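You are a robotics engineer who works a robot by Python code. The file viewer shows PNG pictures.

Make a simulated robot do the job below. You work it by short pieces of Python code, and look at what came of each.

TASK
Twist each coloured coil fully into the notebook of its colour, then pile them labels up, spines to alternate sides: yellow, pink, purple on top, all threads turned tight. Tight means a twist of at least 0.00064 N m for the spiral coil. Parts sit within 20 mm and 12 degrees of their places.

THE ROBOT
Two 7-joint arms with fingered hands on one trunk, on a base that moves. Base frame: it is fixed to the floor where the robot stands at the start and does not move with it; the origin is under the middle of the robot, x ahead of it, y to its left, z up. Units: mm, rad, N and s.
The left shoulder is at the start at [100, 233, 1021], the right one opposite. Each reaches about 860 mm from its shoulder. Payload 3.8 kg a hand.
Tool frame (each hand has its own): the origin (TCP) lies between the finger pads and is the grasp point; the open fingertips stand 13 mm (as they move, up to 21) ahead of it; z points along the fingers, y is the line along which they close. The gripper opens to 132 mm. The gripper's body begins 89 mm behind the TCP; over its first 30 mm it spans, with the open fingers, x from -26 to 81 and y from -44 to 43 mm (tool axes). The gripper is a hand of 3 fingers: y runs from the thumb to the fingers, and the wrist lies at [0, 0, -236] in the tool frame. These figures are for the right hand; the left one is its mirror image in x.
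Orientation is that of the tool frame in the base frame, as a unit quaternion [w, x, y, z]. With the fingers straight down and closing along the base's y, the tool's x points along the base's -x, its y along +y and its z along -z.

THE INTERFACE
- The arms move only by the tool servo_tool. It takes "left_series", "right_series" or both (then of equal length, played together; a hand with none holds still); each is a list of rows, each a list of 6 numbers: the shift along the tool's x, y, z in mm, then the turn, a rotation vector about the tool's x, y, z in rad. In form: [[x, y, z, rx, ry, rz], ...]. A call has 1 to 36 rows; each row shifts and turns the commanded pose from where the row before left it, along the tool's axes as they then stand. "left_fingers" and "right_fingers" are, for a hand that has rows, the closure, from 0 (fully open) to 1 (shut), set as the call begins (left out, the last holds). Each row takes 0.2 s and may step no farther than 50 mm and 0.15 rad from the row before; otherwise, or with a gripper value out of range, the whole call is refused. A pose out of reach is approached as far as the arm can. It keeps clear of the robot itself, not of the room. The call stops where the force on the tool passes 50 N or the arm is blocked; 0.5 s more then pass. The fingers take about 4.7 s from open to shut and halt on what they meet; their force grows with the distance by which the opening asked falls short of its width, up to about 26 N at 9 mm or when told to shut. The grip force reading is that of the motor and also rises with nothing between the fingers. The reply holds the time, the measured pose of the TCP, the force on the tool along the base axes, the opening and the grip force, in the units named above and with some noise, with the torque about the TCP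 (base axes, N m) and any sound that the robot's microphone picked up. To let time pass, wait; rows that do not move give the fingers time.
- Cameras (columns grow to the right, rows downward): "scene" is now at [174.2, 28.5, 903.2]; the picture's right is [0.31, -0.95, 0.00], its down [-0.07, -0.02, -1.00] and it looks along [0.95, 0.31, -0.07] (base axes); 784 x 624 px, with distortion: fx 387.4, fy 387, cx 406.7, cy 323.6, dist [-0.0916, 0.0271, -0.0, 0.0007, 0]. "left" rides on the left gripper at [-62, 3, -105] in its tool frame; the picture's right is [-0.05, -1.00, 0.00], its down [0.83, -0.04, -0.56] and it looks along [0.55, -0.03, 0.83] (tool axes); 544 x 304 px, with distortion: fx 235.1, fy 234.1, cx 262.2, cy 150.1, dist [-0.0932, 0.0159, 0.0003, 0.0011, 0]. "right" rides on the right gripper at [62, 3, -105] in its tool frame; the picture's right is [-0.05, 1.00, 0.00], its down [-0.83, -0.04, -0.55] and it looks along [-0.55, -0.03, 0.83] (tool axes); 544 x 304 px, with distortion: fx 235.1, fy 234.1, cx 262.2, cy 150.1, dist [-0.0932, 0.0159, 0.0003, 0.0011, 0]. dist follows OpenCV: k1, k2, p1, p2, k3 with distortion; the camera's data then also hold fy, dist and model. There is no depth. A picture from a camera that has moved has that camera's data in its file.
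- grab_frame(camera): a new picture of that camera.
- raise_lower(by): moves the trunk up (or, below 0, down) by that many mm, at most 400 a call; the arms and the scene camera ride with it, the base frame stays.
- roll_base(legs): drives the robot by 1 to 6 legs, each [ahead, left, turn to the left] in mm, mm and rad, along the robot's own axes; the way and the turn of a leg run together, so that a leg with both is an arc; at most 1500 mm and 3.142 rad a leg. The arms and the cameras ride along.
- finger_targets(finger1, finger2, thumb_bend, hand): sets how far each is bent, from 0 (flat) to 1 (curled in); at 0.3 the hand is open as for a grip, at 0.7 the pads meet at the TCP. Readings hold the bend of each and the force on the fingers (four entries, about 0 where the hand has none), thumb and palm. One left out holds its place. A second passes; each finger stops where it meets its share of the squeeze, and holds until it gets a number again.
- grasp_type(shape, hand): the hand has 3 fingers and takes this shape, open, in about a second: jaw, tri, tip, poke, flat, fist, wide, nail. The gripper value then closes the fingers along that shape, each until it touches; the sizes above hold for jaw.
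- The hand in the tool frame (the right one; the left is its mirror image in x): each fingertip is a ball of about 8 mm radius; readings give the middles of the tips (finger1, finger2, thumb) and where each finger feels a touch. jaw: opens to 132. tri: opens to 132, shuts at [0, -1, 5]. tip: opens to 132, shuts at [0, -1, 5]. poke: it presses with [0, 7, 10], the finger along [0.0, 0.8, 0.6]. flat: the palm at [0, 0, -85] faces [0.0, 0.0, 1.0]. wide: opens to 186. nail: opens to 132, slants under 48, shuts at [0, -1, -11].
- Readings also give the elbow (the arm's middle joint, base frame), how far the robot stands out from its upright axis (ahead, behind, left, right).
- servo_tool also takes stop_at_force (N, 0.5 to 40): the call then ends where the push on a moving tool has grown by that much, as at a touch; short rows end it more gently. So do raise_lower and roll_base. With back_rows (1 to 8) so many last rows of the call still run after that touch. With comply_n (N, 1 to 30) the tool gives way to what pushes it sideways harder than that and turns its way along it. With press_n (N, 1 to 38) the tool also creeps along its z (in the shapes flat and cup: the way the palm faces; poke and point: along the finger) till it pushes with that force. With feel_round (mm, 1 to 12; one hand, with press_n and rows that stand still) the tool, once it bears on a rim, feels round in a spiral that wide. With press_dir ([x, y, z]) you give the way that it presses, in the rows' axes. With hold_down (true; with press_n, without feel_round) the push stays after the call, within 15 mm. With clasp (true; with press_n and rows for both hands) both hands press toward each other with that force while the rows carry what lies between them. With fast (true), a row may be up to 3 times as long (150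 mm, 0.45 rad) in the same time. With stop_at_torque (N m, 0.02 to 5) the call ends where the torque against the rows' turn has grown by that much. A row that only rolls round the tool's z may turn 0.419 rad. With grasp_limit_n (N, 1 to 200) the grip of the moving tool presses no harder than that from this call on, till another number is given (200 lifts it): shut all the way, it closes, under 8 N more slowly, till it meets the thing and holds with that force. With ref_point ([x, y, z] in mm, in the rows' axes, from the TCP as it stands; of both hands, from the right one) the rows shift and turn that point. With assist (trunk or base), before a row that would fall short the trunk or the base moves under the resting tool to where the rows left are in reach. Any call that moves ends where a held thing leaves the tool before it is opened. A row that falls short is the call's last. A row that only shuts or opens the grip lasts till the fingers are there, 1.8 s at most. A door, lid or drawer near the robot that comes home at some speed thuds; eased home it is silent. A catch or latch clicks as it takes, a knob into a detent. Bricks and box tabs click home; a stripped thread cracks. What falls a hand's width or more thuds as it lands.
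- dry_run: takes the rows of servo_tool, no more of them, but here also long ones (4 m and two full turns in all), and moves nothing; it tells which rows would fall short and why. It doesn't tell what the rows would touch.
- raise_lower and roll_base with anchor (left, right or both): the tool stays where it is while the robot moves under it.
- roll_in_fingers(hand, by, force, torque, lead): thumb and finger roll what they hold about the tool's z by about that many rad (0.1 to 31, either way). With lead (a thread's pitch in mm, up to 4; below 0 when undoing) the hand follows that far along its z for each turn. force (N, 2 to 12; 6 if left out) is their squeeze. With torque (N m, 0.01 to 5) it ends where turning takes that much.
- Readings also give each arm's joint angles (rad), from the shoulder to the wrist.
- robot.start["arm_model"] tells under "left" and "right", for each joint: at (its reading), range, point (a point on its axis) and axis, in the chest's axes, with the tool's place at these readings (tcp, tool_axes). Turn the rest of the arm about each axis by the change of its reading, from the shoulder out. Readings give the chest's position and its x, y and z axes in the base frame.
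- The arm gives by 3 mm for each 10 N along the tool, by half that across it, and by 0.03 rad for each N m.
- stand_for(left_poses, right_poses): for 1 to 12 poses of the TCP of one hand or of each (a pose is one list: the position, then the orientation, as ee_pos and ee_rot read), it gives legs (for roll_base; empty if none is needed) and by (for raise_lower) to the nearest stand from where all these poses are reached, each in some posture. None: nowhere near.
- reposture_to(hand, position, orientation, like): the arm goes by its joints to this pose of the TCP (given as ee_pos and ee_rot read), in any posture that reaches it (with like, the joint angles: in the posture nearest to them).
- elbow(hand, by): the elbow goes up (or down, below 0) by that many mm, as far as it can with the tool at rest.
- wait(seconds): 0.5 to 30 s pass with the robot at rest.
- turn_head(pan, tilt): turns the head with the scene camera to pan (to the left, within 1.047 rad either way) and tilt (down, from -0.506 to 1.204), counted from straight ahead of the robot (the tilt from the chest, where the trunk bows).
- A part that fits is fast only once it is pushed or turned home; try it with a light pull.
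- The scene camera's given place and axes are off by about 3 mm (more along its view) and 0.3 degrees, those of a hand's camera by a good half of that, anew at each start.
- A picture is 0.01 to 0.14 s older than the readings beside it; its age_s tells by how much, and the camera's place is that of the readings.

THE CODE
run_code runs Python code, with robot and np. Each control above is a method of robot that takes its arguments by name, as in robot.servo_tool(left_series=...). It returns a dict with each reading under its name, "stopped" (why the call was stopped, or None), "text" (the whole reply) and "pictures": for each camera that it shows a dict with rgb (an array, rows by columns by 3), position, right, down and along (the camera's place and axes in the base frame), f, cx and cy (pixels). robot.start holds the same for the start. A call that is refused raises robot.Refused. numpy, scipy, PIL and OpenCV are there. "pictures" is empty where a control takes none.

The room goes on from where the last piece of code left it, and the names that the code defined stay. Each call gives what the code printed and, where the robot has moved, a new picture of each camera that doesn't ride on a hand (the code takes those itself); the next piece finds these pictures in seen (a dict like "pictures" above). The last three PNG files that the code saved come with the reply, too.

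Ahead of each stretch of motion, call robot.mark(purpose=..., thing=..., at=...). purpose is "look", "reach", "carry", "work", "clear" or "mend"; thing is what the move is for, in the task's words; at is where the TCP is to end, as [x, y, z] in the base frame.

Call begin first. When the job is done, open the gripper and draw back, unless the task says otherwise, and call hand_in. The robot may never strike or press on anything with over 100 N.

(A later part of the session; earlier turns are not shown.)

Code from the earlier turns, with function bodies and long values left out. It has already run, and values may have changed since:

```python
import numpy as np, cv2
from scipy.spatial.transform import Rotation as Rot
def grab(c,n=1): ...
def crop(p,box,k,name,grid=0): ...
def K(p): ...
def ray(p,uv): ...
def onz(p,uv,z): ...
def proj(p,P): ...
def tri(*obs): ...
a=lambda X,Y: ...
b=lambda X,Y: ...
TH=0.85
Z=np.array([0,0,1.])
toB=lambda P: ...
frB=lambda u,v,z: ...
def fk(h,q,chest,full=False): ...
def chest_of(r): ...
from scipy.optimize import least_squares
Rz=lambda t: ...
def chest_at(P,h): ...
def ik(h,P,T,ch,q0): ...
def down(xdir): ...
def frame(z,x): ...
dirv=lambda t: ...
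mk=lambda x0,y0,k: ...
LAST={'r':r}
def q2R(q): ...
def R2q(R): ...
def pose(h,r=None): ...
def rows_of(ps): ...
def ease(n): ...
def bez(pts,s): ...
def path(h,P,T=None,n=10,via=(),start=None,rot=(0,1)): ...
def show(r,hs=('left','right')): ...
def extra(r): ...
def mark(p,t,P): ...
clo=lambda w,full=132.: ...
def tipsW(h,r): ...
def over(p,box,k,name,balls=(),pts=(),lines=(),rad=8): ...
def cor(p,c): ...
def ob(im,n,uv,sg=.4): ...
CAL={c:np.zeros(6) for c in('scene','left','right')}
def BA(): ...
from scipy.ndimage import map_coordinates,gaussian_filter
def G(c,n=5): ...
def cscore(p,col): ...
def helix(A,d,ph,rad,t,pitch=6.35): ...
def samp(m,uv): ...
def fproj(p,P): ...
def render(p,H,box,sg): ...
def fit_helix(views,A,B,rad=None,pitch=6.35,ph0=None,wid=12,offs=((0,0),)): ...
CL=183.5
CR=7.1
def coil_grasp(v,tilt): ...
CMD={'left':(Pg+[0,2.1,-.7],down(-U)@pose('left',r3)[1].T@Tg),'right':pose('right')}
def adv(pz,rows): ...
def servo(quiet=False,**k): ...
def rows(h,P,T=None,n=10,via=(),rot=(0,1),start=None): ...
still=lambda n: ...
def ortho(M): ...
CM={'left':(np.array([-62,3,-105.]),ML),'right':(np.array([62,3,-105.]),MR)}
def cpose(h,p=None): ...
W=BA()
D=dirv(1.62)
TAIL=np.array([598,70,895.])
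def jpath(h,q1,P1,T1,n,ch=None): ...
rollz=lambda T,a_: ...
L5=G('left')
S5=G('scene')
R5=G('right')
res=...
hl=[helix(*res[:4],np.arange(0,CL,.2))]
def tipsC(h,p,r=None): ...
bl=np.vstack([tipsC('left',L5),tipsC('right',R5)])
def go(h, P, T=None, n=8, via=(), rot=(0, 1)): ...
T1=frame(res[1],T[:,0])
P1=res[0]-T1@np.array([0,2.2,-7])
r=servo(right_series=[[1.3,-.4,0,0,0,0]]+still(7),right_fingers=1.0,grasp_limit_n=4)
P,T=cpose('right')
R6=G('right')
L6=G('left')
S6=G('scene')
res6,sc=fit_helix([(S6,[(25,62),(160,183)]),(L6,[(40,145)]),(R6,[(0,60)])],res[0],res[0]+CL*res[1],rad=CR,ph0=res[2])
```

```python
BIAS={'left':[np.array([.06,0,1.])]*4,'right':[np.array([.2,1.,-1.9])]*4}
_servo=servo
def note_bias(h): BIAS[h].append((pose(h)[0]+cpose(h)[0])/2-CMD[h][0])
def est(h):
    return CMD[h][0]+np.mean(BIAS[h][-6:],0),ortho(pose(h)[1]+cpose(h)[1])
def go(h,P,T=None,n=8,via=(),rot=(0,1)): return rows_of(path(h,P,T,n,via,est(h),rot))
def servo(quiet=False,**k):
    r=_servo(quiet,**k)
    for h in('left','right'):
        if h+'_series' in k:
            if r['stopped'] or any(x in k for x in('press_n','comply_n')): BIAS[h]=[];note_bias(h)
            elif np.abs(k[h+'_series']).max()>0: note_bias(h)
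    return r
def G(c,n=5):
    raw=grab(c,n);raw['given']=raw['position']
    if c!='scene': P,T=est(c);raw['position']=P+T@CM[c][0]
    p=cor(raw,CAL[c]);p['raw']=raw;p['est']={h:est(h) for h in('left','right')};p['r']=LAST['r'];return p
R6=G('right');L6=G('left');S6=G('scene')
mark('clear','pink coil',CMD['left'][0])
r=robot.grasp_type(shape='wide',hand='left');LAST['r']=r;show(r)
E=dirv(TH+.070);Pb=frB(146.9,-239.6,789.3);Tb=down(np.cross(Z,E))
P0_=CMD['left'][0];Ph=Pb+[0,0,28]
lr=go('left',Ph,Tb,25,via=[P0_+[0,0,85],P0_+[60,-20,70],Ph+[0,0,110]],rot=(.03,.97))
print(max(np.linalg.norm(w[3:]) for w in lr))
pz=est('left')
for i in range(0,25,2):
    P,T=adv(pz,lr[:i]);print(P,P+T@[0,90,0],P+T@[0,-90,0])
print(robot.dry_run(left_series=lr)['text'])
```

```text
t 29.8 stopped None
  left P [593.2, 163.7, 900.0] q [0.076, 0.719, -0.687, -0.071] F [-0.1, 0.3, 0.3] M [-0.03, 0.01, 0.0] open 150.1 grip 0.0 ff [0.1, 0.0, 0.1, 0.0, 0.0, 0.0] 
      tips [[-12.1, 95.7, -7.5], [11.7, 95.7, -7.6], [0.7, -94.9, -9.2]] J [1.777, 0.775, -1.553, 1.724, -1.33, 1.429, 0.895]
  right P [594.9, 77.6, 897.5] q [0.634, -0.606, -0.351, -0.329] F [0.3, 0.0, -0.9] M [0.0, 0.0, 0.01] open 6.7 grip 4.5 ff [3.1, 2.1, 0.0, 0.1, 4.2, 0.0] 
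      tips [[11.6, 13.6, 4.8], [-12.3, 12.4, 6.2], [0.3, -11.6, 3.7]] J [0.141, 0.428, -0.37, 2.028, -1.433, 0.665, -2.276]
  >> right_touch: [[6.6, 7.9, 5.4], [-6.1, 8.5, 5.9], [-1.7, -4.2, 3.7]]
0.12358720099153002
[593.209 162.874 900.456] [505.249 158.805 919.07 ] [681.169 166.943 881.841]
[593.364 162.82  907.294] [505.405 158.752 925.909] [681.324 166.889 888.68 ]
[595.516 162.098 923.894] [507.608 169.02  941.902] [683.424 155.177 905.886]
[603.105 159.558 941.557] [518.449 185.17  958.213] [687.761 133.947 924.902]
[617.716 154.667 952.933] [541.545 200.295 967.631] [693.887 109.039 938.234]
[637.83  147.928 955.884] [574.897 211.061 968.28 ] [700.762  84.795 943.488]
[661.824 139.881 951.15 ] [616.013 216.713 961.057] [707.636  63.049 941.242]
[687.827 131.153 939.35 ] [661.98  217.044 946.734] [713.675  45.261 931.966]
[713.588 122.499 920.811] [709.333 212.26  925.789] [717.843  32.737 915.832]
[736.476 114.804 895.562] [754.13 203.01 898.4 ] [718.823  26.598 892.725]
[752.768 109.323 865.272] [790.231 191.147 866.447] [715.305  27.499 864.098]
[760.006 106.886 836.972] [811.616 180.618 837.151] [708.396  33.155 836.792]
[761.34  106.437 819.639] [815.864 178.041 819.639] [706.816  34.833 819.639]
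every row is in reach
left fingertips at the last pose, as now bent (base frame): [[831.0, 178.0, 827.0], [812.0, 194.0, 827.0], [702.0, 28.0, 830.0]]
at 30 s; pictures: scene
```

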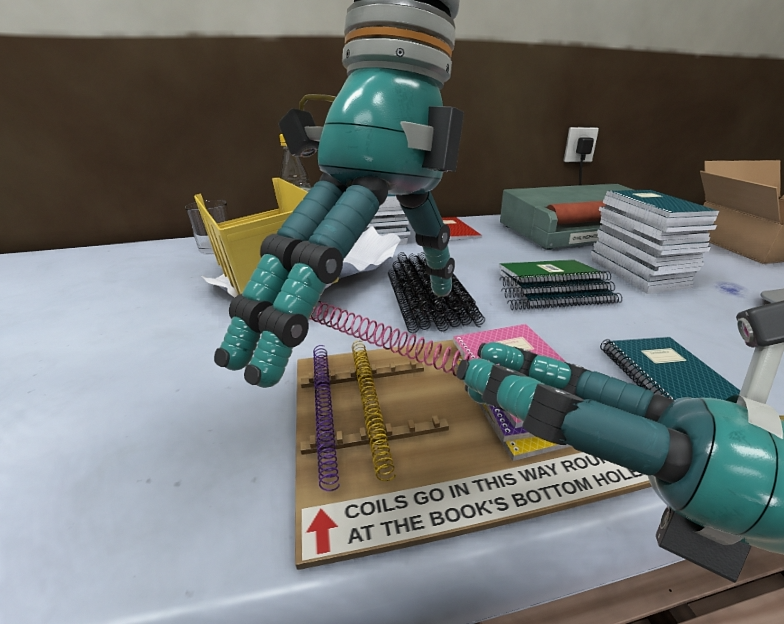

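```python
mark('reach','pink notebook',Pb)
r=servo(left_series=lr,left_fingers=clo(160,186));show(r,['right']);print(r['left_bend'])
L7=G('left');S7=G('scene');R7=G('right')
crop(L7,(0,0,544,304),3,'a.png',50);crop(R7,(0,0,544,304),3,'b.png',50);crop(S7,(430,180,650,420),5,'c.png',20)
```

```text
t 35.2 stopped None
  left P [761.1, 108.0, 817.1] q [0.0, 0.318, 0.948, 0.0] F [0.1, 0.4, 0.4] M [-0.01, 0.04, -0.01] open 160.8 grip 0.0 ff [0.1, 0.0, 0.0, 0.0, 0.0, 0.0] 
      tips [[-11.5, 88.8, -4.8], [12.3, 87.6, -4.2], [-0.2, -89.0, -4.8]] J [1.658, 0.265, -1.47, 0.927, -1.576, 1.333, -1.641]
  >> right_touch: [[7.0, 7.8, 5.2], [-6.9, 8.9, 5.9], [-0.3, -5.1, 4.6]]
  >> left joints allow a turn about the tool's z of: [1.222, -4.538]
  err left [-0.192  0.97   1.217] [-0.002 -0.002  0.001]
t 35.2 stopped None
  right P [594.9, 77.6, 897.6] q [0.634, -0.606, -0.351, -0.329] F [0.0, 0.2, 0.3] M [-0.01, 0.0, -0.01] open 5.2 grip 3.0 ff [2.4, 1.9, 0.0, 0.0, 3.5, 0.1] 
      tips [[11.6, 13.4, 6.6], [-12.3, 12.4, 6.2], [-0.1, -12.4, 5.3]] J [0.141, 0.428, -0.37, 2.028, -1.433, 0.665, -2.276]
  >> right_touch: [[7.0, 7.8, 5.2], [-6.9, 8.9, 5.9], [-0.3, -5.1, 4.6]]
  >> left joints allow a turn about the tool's z of: [1.222, -4.538]
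[0.17, 0.17, 0.08]
at 35 s; pictures: scene, a.png, b.png, c.png
```

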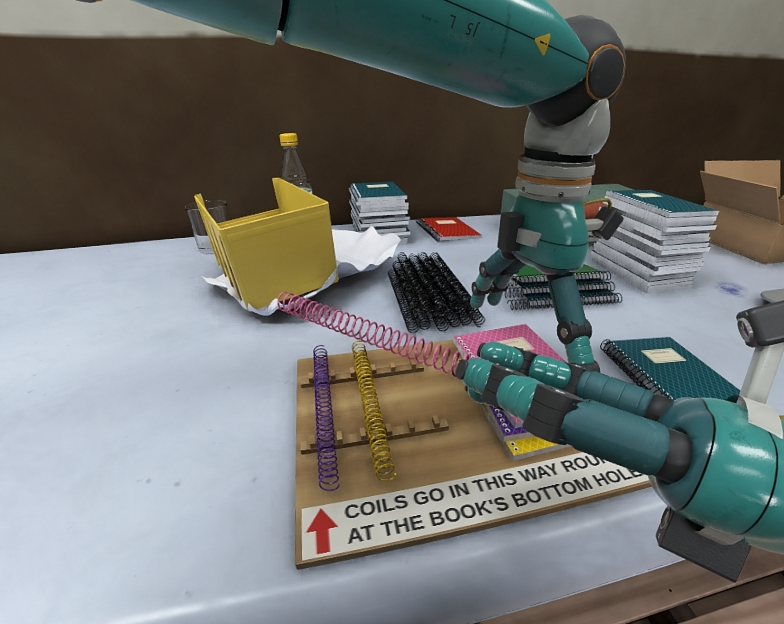

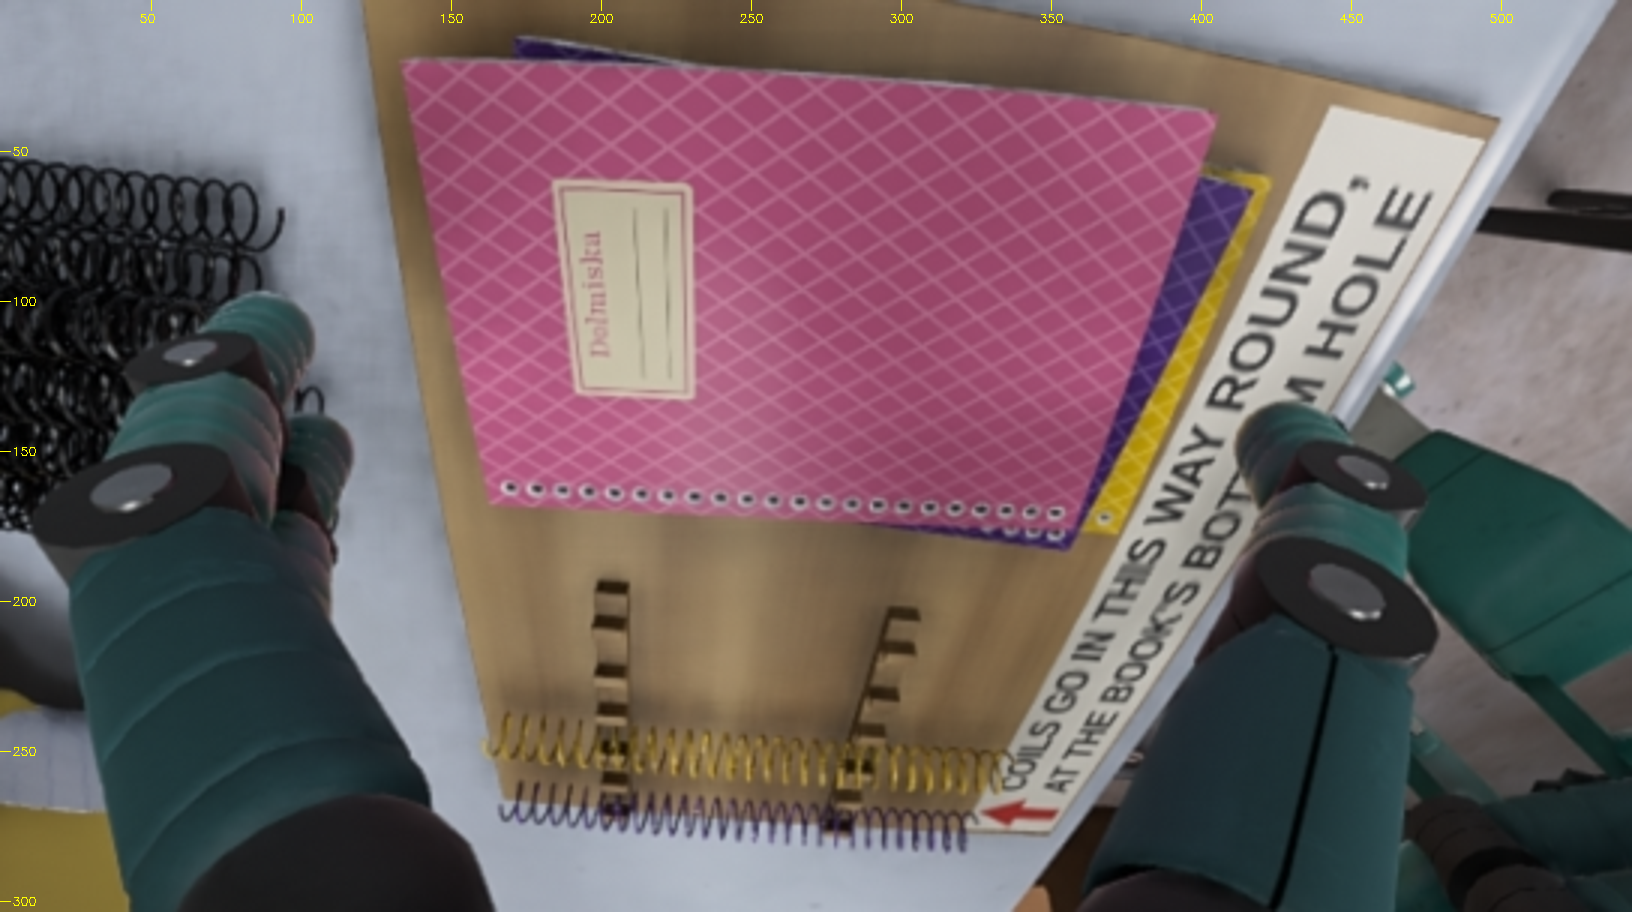

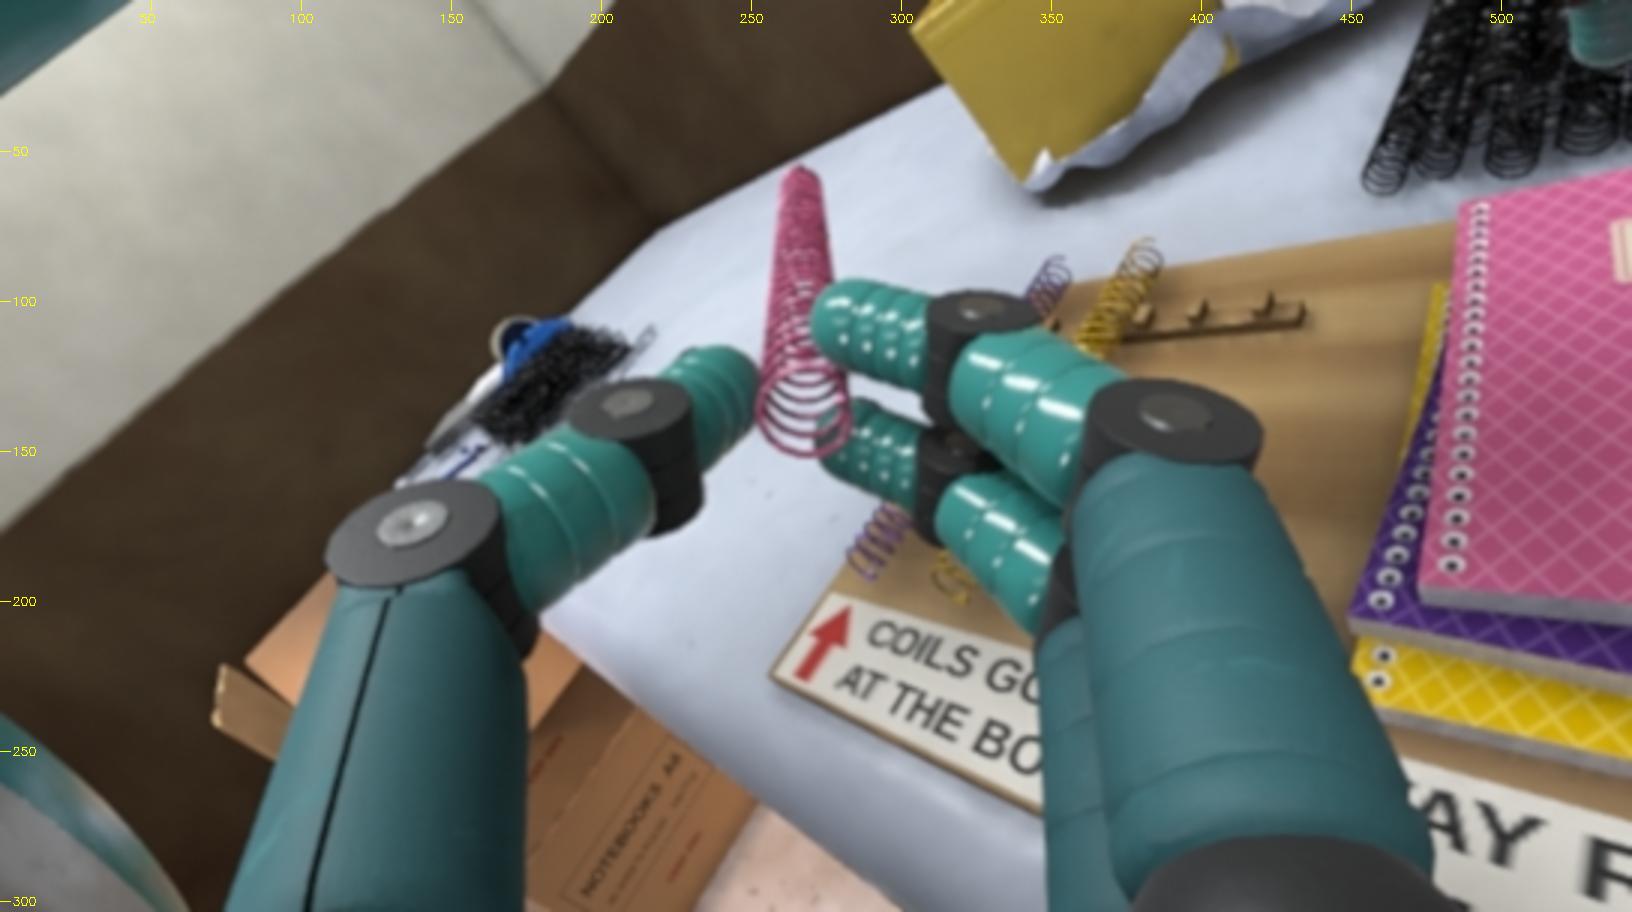

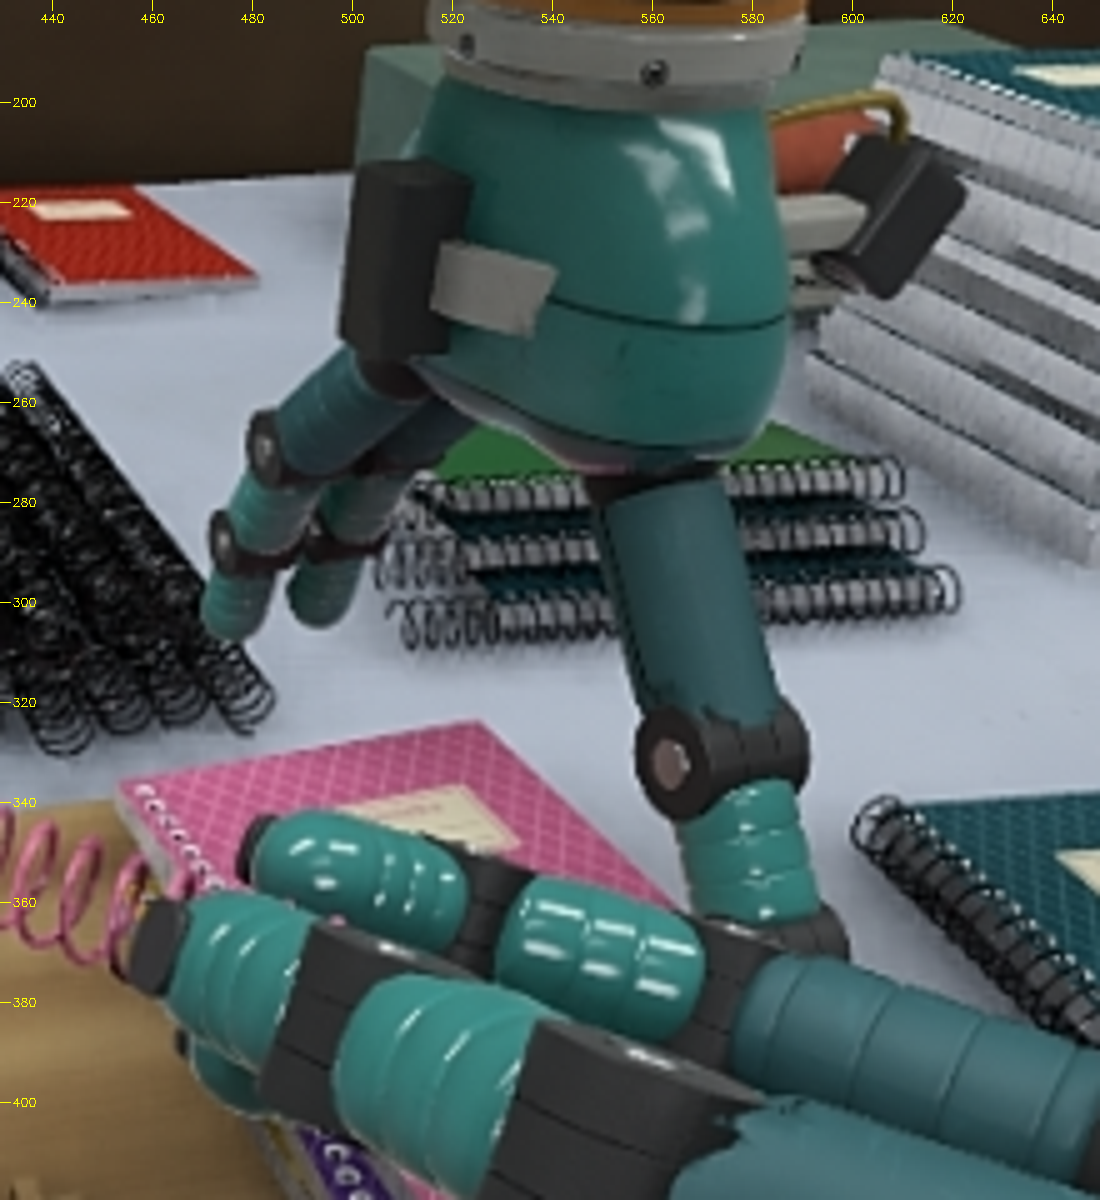

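```python
def onplane(p,uv,P,n):
    o,d=ray(p,uv);return o+d*((P-o)@n)/(d@n)
P,T=L7['est']['left'];c=mk(0,0,3)
for n,uv,x in [('f mid',(130,487),-22),('f dist',(192,353),-21),('t mid',(1346,590),-10.5),('t dist',(1361,470),-9.5)]:
    print(n,T.T@(onplane(L7,c(*uv),P+x*T[:,0],T[:,0])-P))
for n,uv,z in [('pBR',(402,61),789.3),('pFR',(1217,115),789.3),('pBL',(489,503),789.3),('pFL',(1074,531),789.3),('uBR',(514,37),782),('uFL',(1070,551),782),('uFR',(1257,186),782),('yFR',(1272,177),774.8)]:
    X=onz(L7,c(*uv),z);print(n,toB(X),toB(W[n]) if n in W else '',T.T@(X-P))
res7,sc=fit_helix([(S7,[(25,183)]),(R7,[(0,60)])],res6[0],res6[0]+CL*res6[1]-[0,0,2],rad=CR,ph0=res6[2]);print(res7,sc)
P,T=est('right');print(T.T@(res7[0]-P),T.T@res7[1])
hl=[helix(*res7[:4],np.arange(0,CL,.2))]
over(S7,(270,270,520,400),6,'a.png',lines=hl);over(R7,(190,30,340,170),7,'b.png',lines=hl)
```

```text
f mid [-22.     64.614 -57.09 ]
f dist [-21.     80.336 -27.437]
t mid [-10.5   -63.271 -52.174]
t dist [ -9.5   -85.356 -25.272]
pBR [ 221.566 -284.885  789.3  ] [ 222.766 -283.177  789.311] [-51.104  70.557  27.582]
pFR [  76.833 -294.65   789.3  ] [  77.855 -293.591  789.23 ] [-50.329 -74.503  27.722]
pBL [ 215.38  -187.134  789.3  ] [ 216.044 -185.799  789.341] [46.838 71.488 27.626]
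pFL [  69.533 -196.674  789.3  ] [  70.959 -195.697  789.319] [ 47.92  -74.666  27.767]
uBR [ 203.882 -289.785  782.   ]  [-54.709  52.57   34.897]
uFL [  63.344 -183.94   782.   ] [  65.226 -183.316  781.819] [ 61.066 -79.906  35.078]
uFR [  58.38  -282.986  782.   ] [  60.368 -280.889  781.784] [-37.358 -92.054  35.044]
yFR [  50.97  -284.378  774.8  ] [  52.021 -282.846  775.072] [-38.211 -99.538  42.251]
(array([597.116,  69.937, 895.513]), array([-0.048,  0.999, -0.002]), 0.7598501658032712, 7.1, 6.35) [0.768 0.602]
[-0.45   2.941 -7.348] [-0.019  0.011  1.   ]
at 35 s; pictures: a.png, b.png
```

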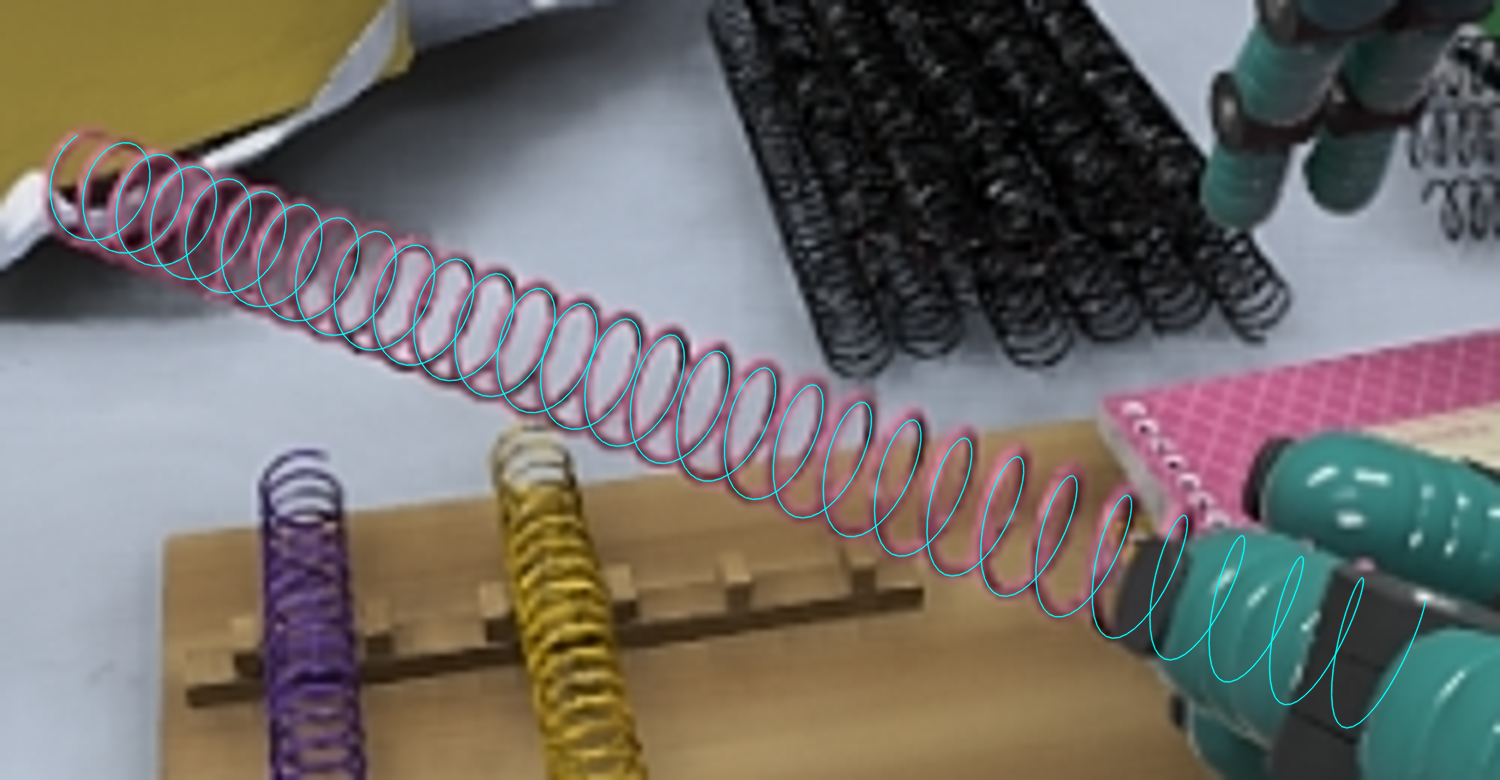

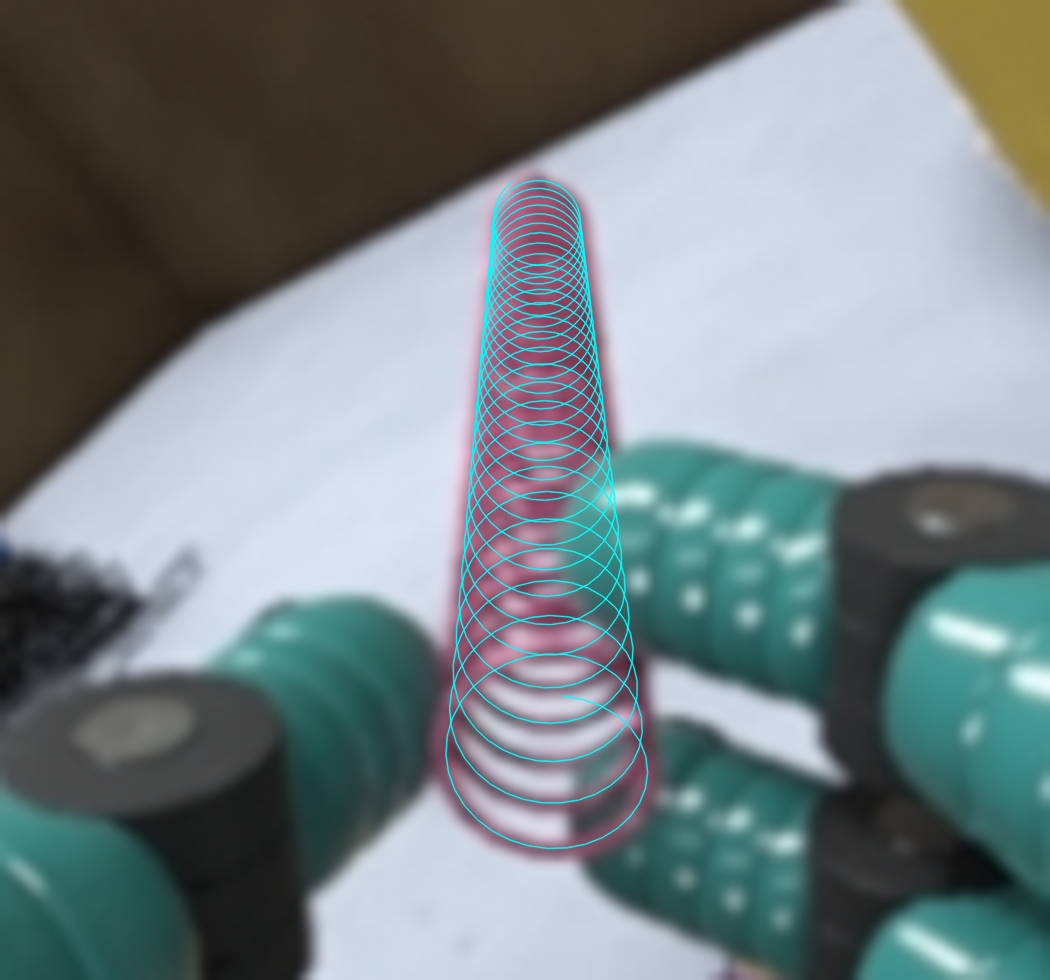

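```python
P,T=L7['est']['left'];Pb=P+T@[-1.6,-1.8,27.7]
Tb2=Tb@Rot.from_rotvec([0.015,0,0]).as_matrix()
r=servo(left_series=go('left',Pb+[0,0,-.5],Tb2,8),left_fingers=clo(152,186));print(est('left')[0],Pb)
L8=G('left');crop(L8,(0,0,544,304),3,'a.png',50)
```

```text
t 37.2 stopped None
  left P [762.4, 105.5, 788.8] q [-0.003, 0.322, 0.947, -0.005] F [-0.3, 0.4, 0.0] M [-0.03, 0.0, -0.01] open 150.9 grip 0.0 ff [0.1, 0.0, 0.0, 0.0, 0.0, 0.0] 
      tips [[-12.0, 84.1, -0.6], [11.9, 83.9, -0.8], [0.2, -84.3, -2.4]] J [1.618, 0.211, -1.482, 0.84, -1.585, 1.3, -1.689]
  >> right_touch: [[7.0, 7.7, 5.2], [-6.2, 8.2, 6.2], [-1.4, -5.0, 5.4]]
  >> left joints allow a turn about the tool's z of: [1.222, -4.712]
  err left [0.969 0.811 1.122] [ 0.002 -0.001 -0.005]
[761.648 104.944 788.774] [761.513 104.837 789.274]
at 37 s; pictures: scene, a.png
```

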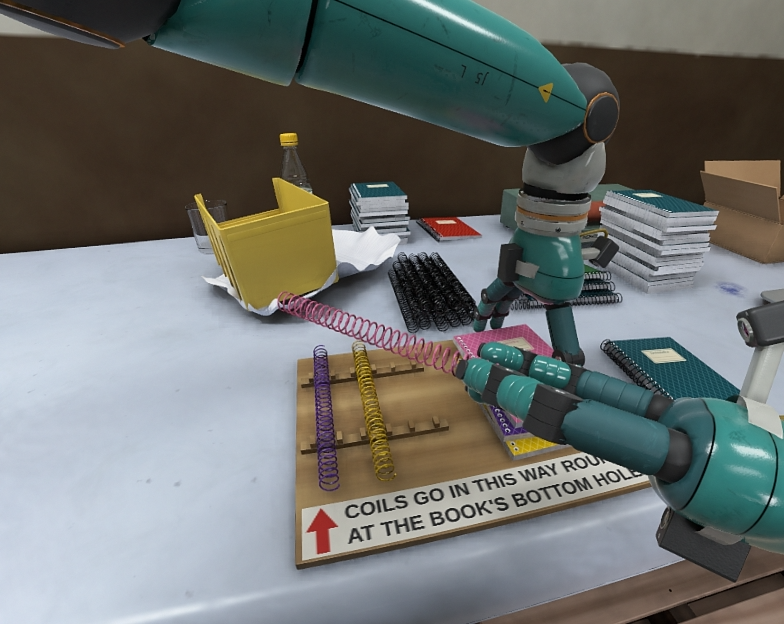

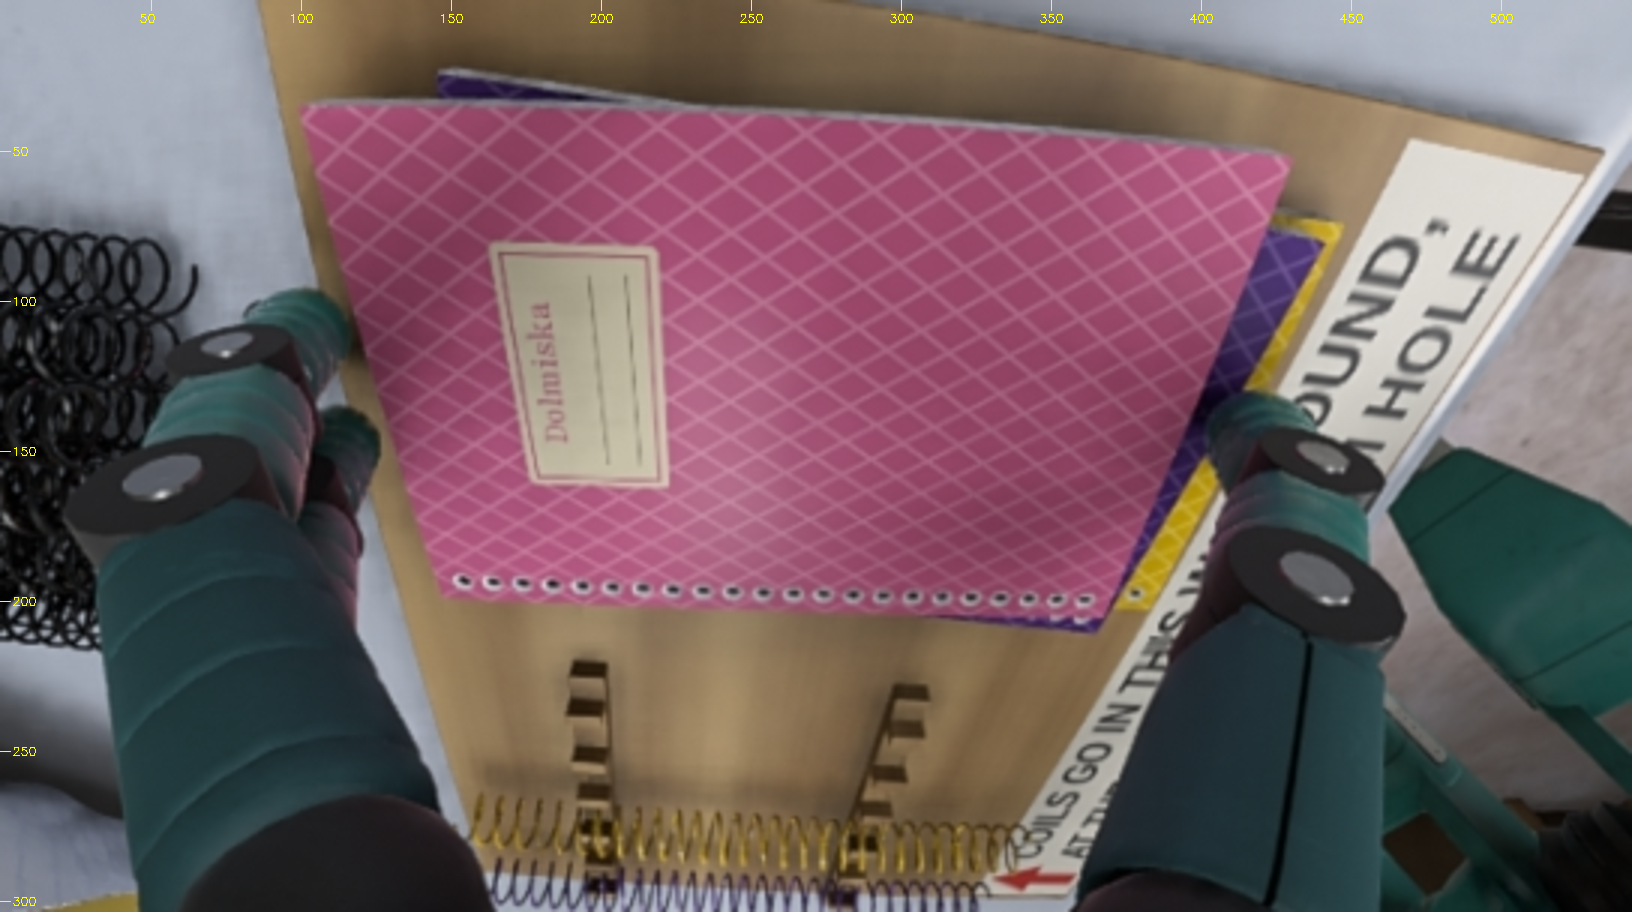

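```python
Tb3=Tb@Rot.from_rotvec([-0.007,0,0]).as_matrix();Pg=Pb-12*E;Pg[2]=787.2
mark('reach','pink notebook',Pg)
r=servo(left_series=go('left',Pg,Tb3,5))
r=servo(left_series=still(6),left_fingers=clo(130,186),grasp_limit_n=12)
L8=G('left');S8=G('scene');crop(L8,(0,0,544,304),3,'a.png',50);crop(S8,(430,250,650,470),5,'c.png',20)
```

```text
t 38.4 stopped None
  left P [754.9, 95.6, 787.3] q [0.001, 0.317, 0.948, 0.001] F [0.2, 1.0, -1.1] M [0.01, -0.03, -0.01] open 151.0 grip 0.0 ff [0.2, 0.1, 0.0, 0.0, 0.0, 0.0] 
      tips [[-12.0, 84.1, -0.6], [11.9, 83.9, -0.8], [0.2, -84.3, -2.4]] J [1.618, 0.225, -1.494, 0.909, -1.604, 1.288, -1.62]
  >> right_touch: [[6.5, 8.2, 4.2], [-5.8, 9.0, 6.3], [-0.8, -4.7, 4.8]]
  >> left joints allow a turn about the tool's z of: [1.396, -4.538]
  err left [0.827 0.608 1.157] [-0.002 -0.001  0.   ]
t 40.5 stopped None
  left P [754.9, 95.3, 787.8] q [0.001, 0.318, 0.948, -0.001] F [0.5, -0.1, 2.3] M [0.01, 0.02, -0.03] open 143.1 grip 12.3 ff [6.2, 5.0, 0.0, 0.0, 11.0, 0.1] 
      tips [[-11.4, 78.6, 2.3], [12.6, 79.2, 1.9], [-0.1, -80.2, 1.0]] J [1.618, 0.223, -1.492, 0.908, -1.602, 1.29, -1.621]
  >> left_mean force: [0.14, 0.03, 1.35]
  >> left_touch: [[-10.4, 72.2, -0.6], [12.1, 72.4, 0.2], [-0.3, -73.1, -0.8]]
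  >> right_mean force: [0.13, 0.12, 0.24]
  >> right_touch: [[7.6, 7.3, 4.9], [-5.7, 9.5, 5.4], [-1.2, -4.9, 5.3]]
  >> left joints allow a turn about the tool's z of: [1.396, -4.538]
  err left [0.827 0.308 1.657] [-0.006  0.001 -0.002]
at 41 s; pictures: scene, a.png, c.png
```

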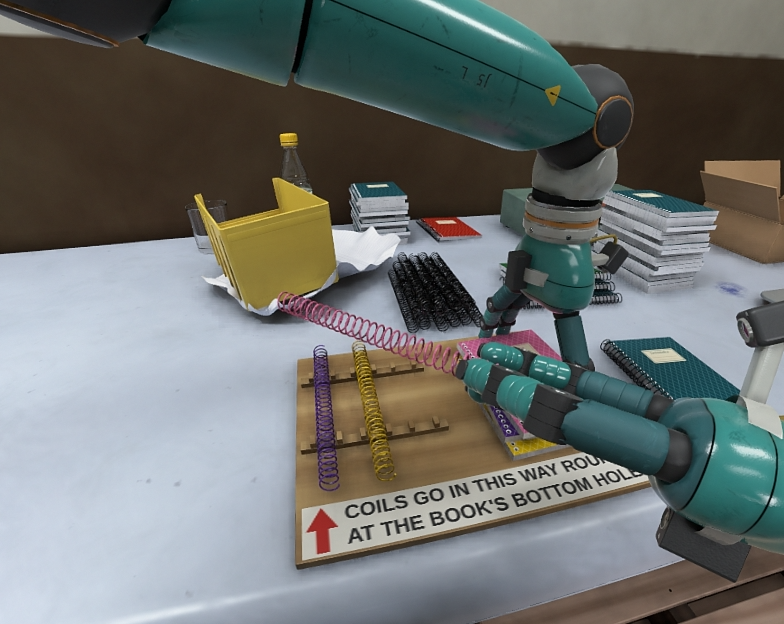

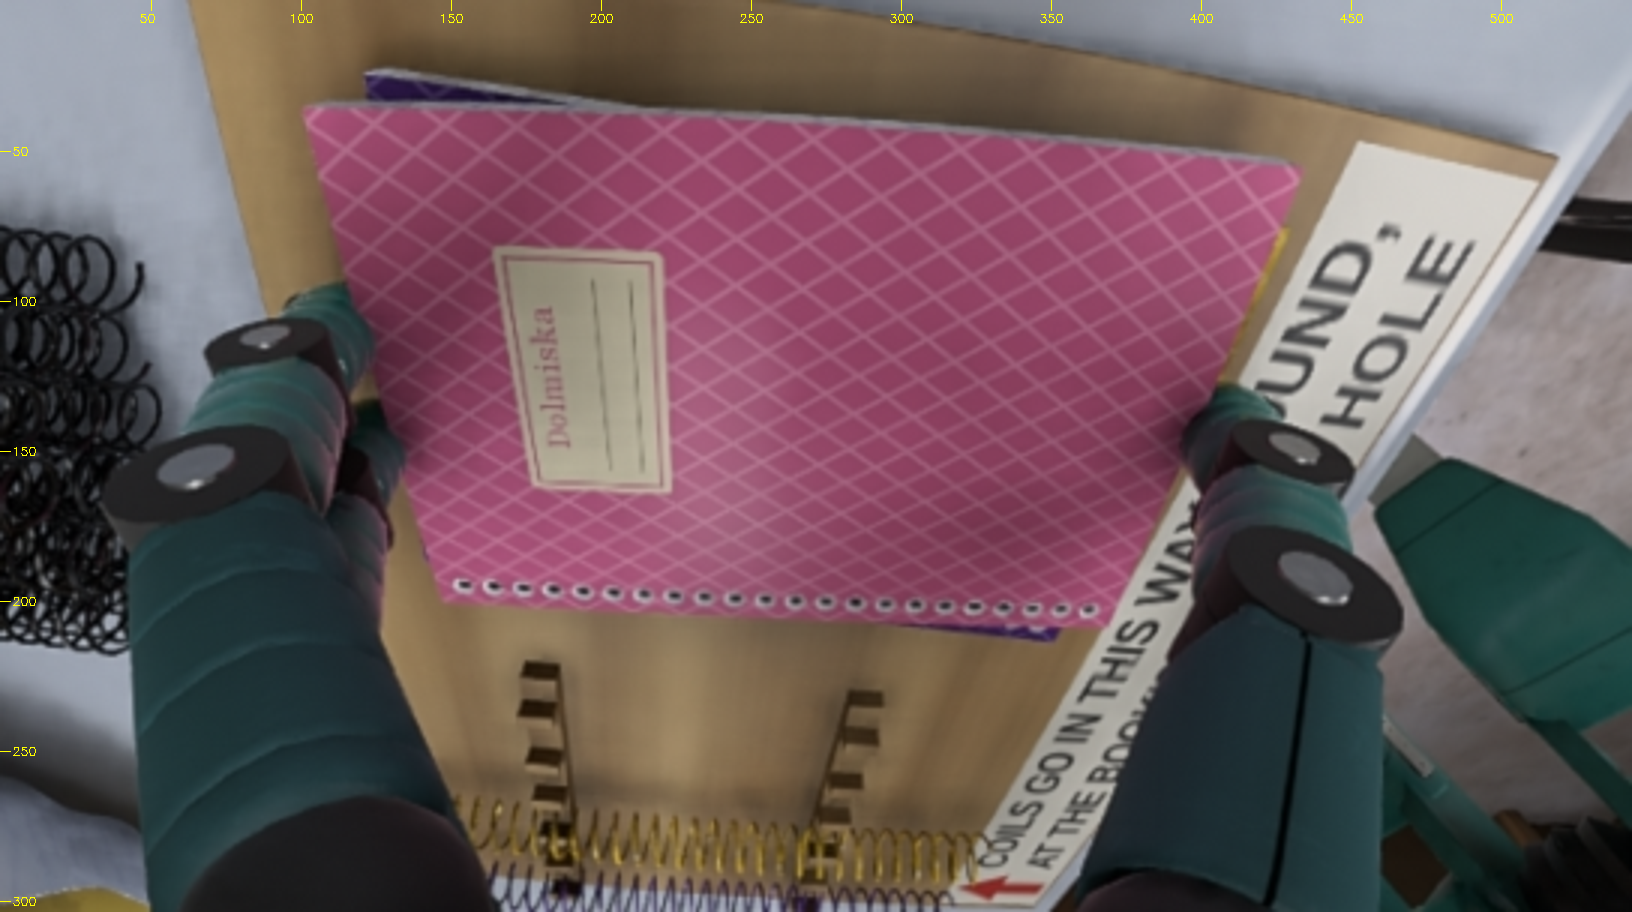

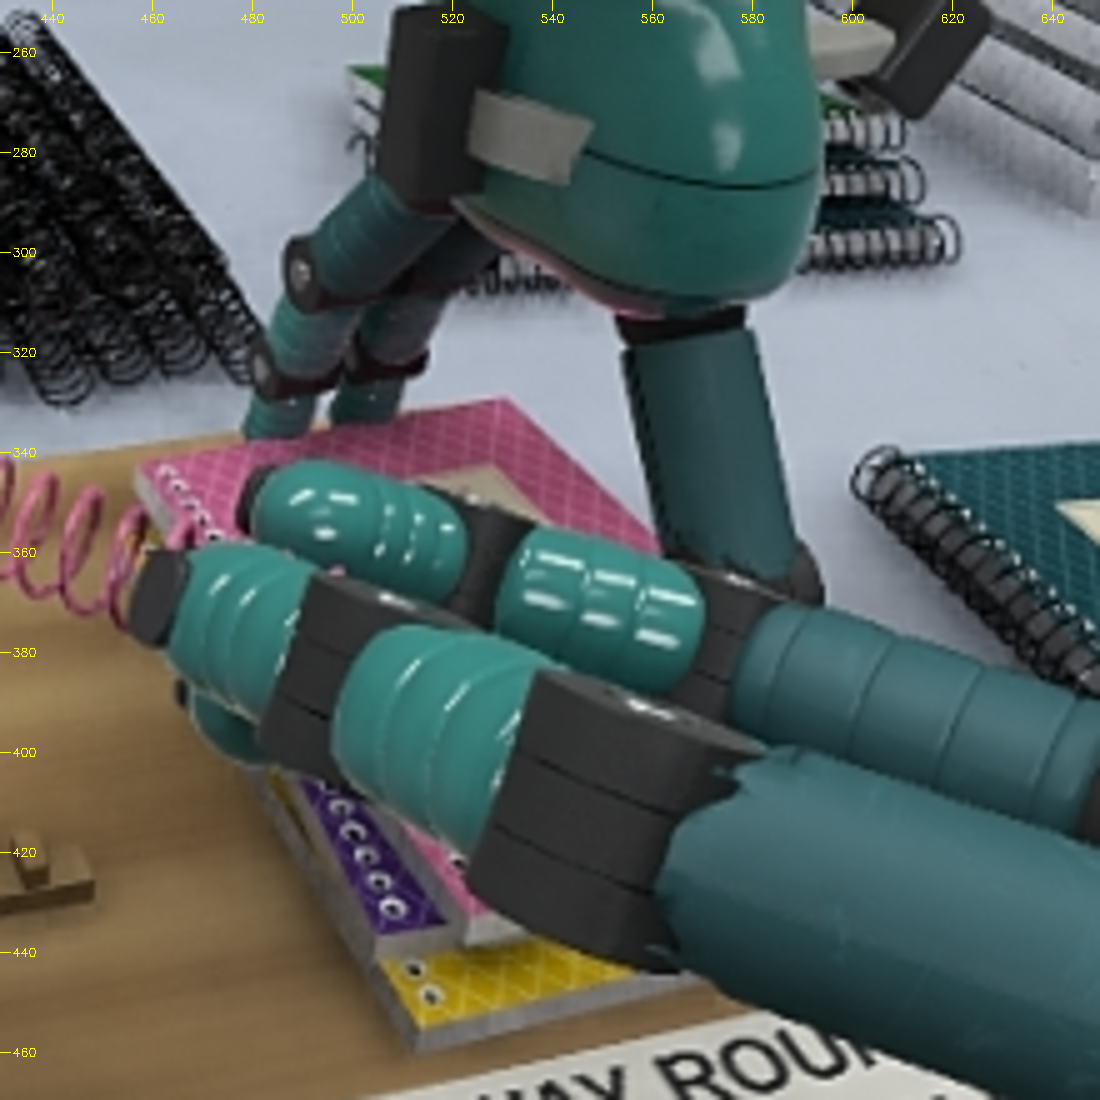

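```python
BW,BLn,BT=98.,145.3,7.2
HOL=np.array([[44.4,-66.675+6.35*i,0] for i in range(22)])
def bscore(p,col):
    A=p['rgb'].astype(float);R_,G_,B_=A[...,0],A[...,1],A[...,2]
    return {'pi':R_-1.9*G_+.9*B_,'pu':.5*R_+.5*B_-G_,'ye':.2*R_+.8*G_-B_}[col]
def fit_book(ps,col,P,T,holes=True,srch=(6,3,2),verbose=False):
    for sr in srch:
        E_=[];H_=[]
        for p in ps:
            m=gaussian_filter(bscore(p,col),.6);g=gaussian_filter(p['rgb'].astype(float).mean(2),.7)
            for A,B,nv in [([-BW/2,-68,0],[-BW/2,68,0],[-1,0,0]),([BW/2,-68,0],[BW/2,68,0],[1,0,0]),([-45,BLn/2,0],[40,BLn/2,0],[0,1,0]),([-45,-BLn/2,0],[40,-BLn/2,0],[0,-1,0])]:
                if not holes and nv[0]==1: continue
                X=np.linspace(A,B,24);uv,_=fproj(p,X@T.T+P);tg=np.gradient(uv,axis=0);n=np.stack([tg[:,1],-tg[:,0]],1);n/=np.linalg.norm(n,axis=1)[:,None]
                n*=np.sign(((fproj(p,(X+nv)@T.T+P)[0]-uv)*n).sum(1))[:,None];ss=np.arange(-sr,sr+.01,.1)
                for x,q,nn in zip(X,uv,n):
                    d=samp(m,q+np.outer(ss-.7,nn))-samp(m,q+np.outer(ss+.7,nn));k=d.argmax()
                    if d[k]>8 and 0<k<len(ss)-1:
                        w=np.clip(d-d[k]*.5,0,None)*(abs(ss-ss[k])<2);E_.append((p,x,q+nn*(w@ss/w.sum()),nn))
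            if holes and sr<=3:
                uv,z=fproj(p,HOL@T.T+P);gr=np.mgrid[-1.5:1.51:.1,-1.5:1.51:.1].reshape(2,-1).T
                for x,q,zz in zip(HOL,uv,z):
                    if p['f']/zz<1.1: continue
                    v=samp(g,q+gr);k=v.argmin()
                    if np.abs(gr[k]).max()<1.4 and v.max()-v[k]>15:
                        w=np.clip(v[k]+.3*(v.max()-v[k])-v,0,None);H_.append((p,x,q+w@gr/w.sum()))
        def f(y):
            T_=Rot.from_rotvec(y[3:]/100).as_matrix()@T;P_=P+y[:3];o=[]
            for p in ps:
                e=[t for t in E_ if t[0] is p];h=[t for t in H_ if t[0] is p]
                if e: o.append(((fproj(p,np.array([t[1] for t in e])@T_.T+P_)[0]-np.array([t[2] for t in e]))*np.array([t[3] for t in e])).sum(1))
                if h: o.append((fproj(p,np.array([t[1] for t in h])@T_.T+P_)[0]-np.array([t[2] for t in h])).ravel())
            return np.concatenate(o)
        o=least_squares(f,np.zeros(6),loss='cauchy',f_scale=sr/6);T=Rot.from_rotvec(o.x[3:]/100).as_matrix()@T;P=P+o.x[:3]
    if verbose: print('edges',len(E_),'holes',len(H_),'med',np.median(np.abs(o.fun)))
    return P,T
def inhand(p,col,init=None,holes=True):
    P,T=p['est']['left'];b0,B0=init or (np.array([-.5,-.5,-2]),np.eye(3))
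    Pb_,Tb_=fit_book([p],col,P+T@b0,T@B0,holes,verbose=True);o=T.T@(Pb_-P),T.T@Tb_
    print('book in hand',o[0],np.round(Rot.from_matrix(o[1]).as_rotvec(),4));return o
IH=inhand(L8,'pi')
mark('carry','pink notebook',[640,335,897])
r=servo(left_series=go('left',est('left')[0]+[0,0,14],None,5))
L9=G('left');IH=inhand(L9,'pi',IH)
r=robot.wait(seconds=3);LAST['r']=r;show(r,['left'])
L9=G('left');IH=inhand(L9,'pi',IH)
```

```text
edges 89 holes 9 med 0.12930626367832038
book in hand [ 1.649 -0.765 -2.212] [-0.006  0.004  0.002]
t 41.8 stopped None
  left P [754.4, 94.1, 801.9] q [0.0, 0.317, 0.948, 0.0] F [-1.3, 0.7, 0.1] M [-0.01, 0.01, -0.01] open 143.2 grip 12.4 ff [6.0, 5.1, 0.1, 0.0, 11.1, 0.1] 
      tips [[-11.4, 78.6, 2.3], [12.6, 79.2, 1.9], [-0.1, -80.2, 1.0]] J [1.639, 0.244, -1.484, 0.944, -1.593, 1.309, -1.602]
  >> left_touch: [[-12.3, 72.6, -0.8], [12.0, 72.0, -1.7], [0.9, -73.2, -0.8]]
  >> right_touch: [[7.3, 7.6, 4.6], [-5.5, 8.9, 6.0], [-0.5, -5.7, 5.3]]
  >> left joints allow a turn about the tool's z of: [1.396, -4.538]
  err left [ 0.351 -0.816  1.757] [-0.003  0.002  0.   ]
edges 90 holes 12 med 0.11020603146325031
book in hand [ 1.573 -0.734 -1.766] [-0.005 -0.012  0.002]
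t 44.8 stopped None
  left P [754.2, 94.1, 801.4] q [0.0, 0.317, 0.948, 0.0] F [0.0, -0.1, -0.4] M [0.03, 0.0, 0.0] open 143.2 grip 12.1 ff [5.9, 5.1, 0.0, 0.0, 11.1, 0.1] 
      tips [[-11.4, 78.6, 2.3], [12.6, 79.2, 1.9], [-0.1, -80.2, 1.0]] J [1.639, 0.244, -1.484, 0.942, -1.593, 1.309, -1.604]
  >> left_mean force: [0.11, -0.14, -0.66]
  >> left_touch: [[-12.3, 72.5, -0.8], [11.4, 72.1, -1.3], [-0.8, -72.6, -1.3]]
  >> right_mean force: [0.05, 0.05, -0.08]
  >> right_touch: [[6.8, 7.7, 4.6], [-6.6, 8.6, 6.4], [-0.9, -4.9, 5.0]]
edges 90 holes 12 med 0.1260246093994386
book in hand [ 1.616 -0.736 -1.795] [-0.004 -0.012  0.003]
at 45 s; pictures: scene
```

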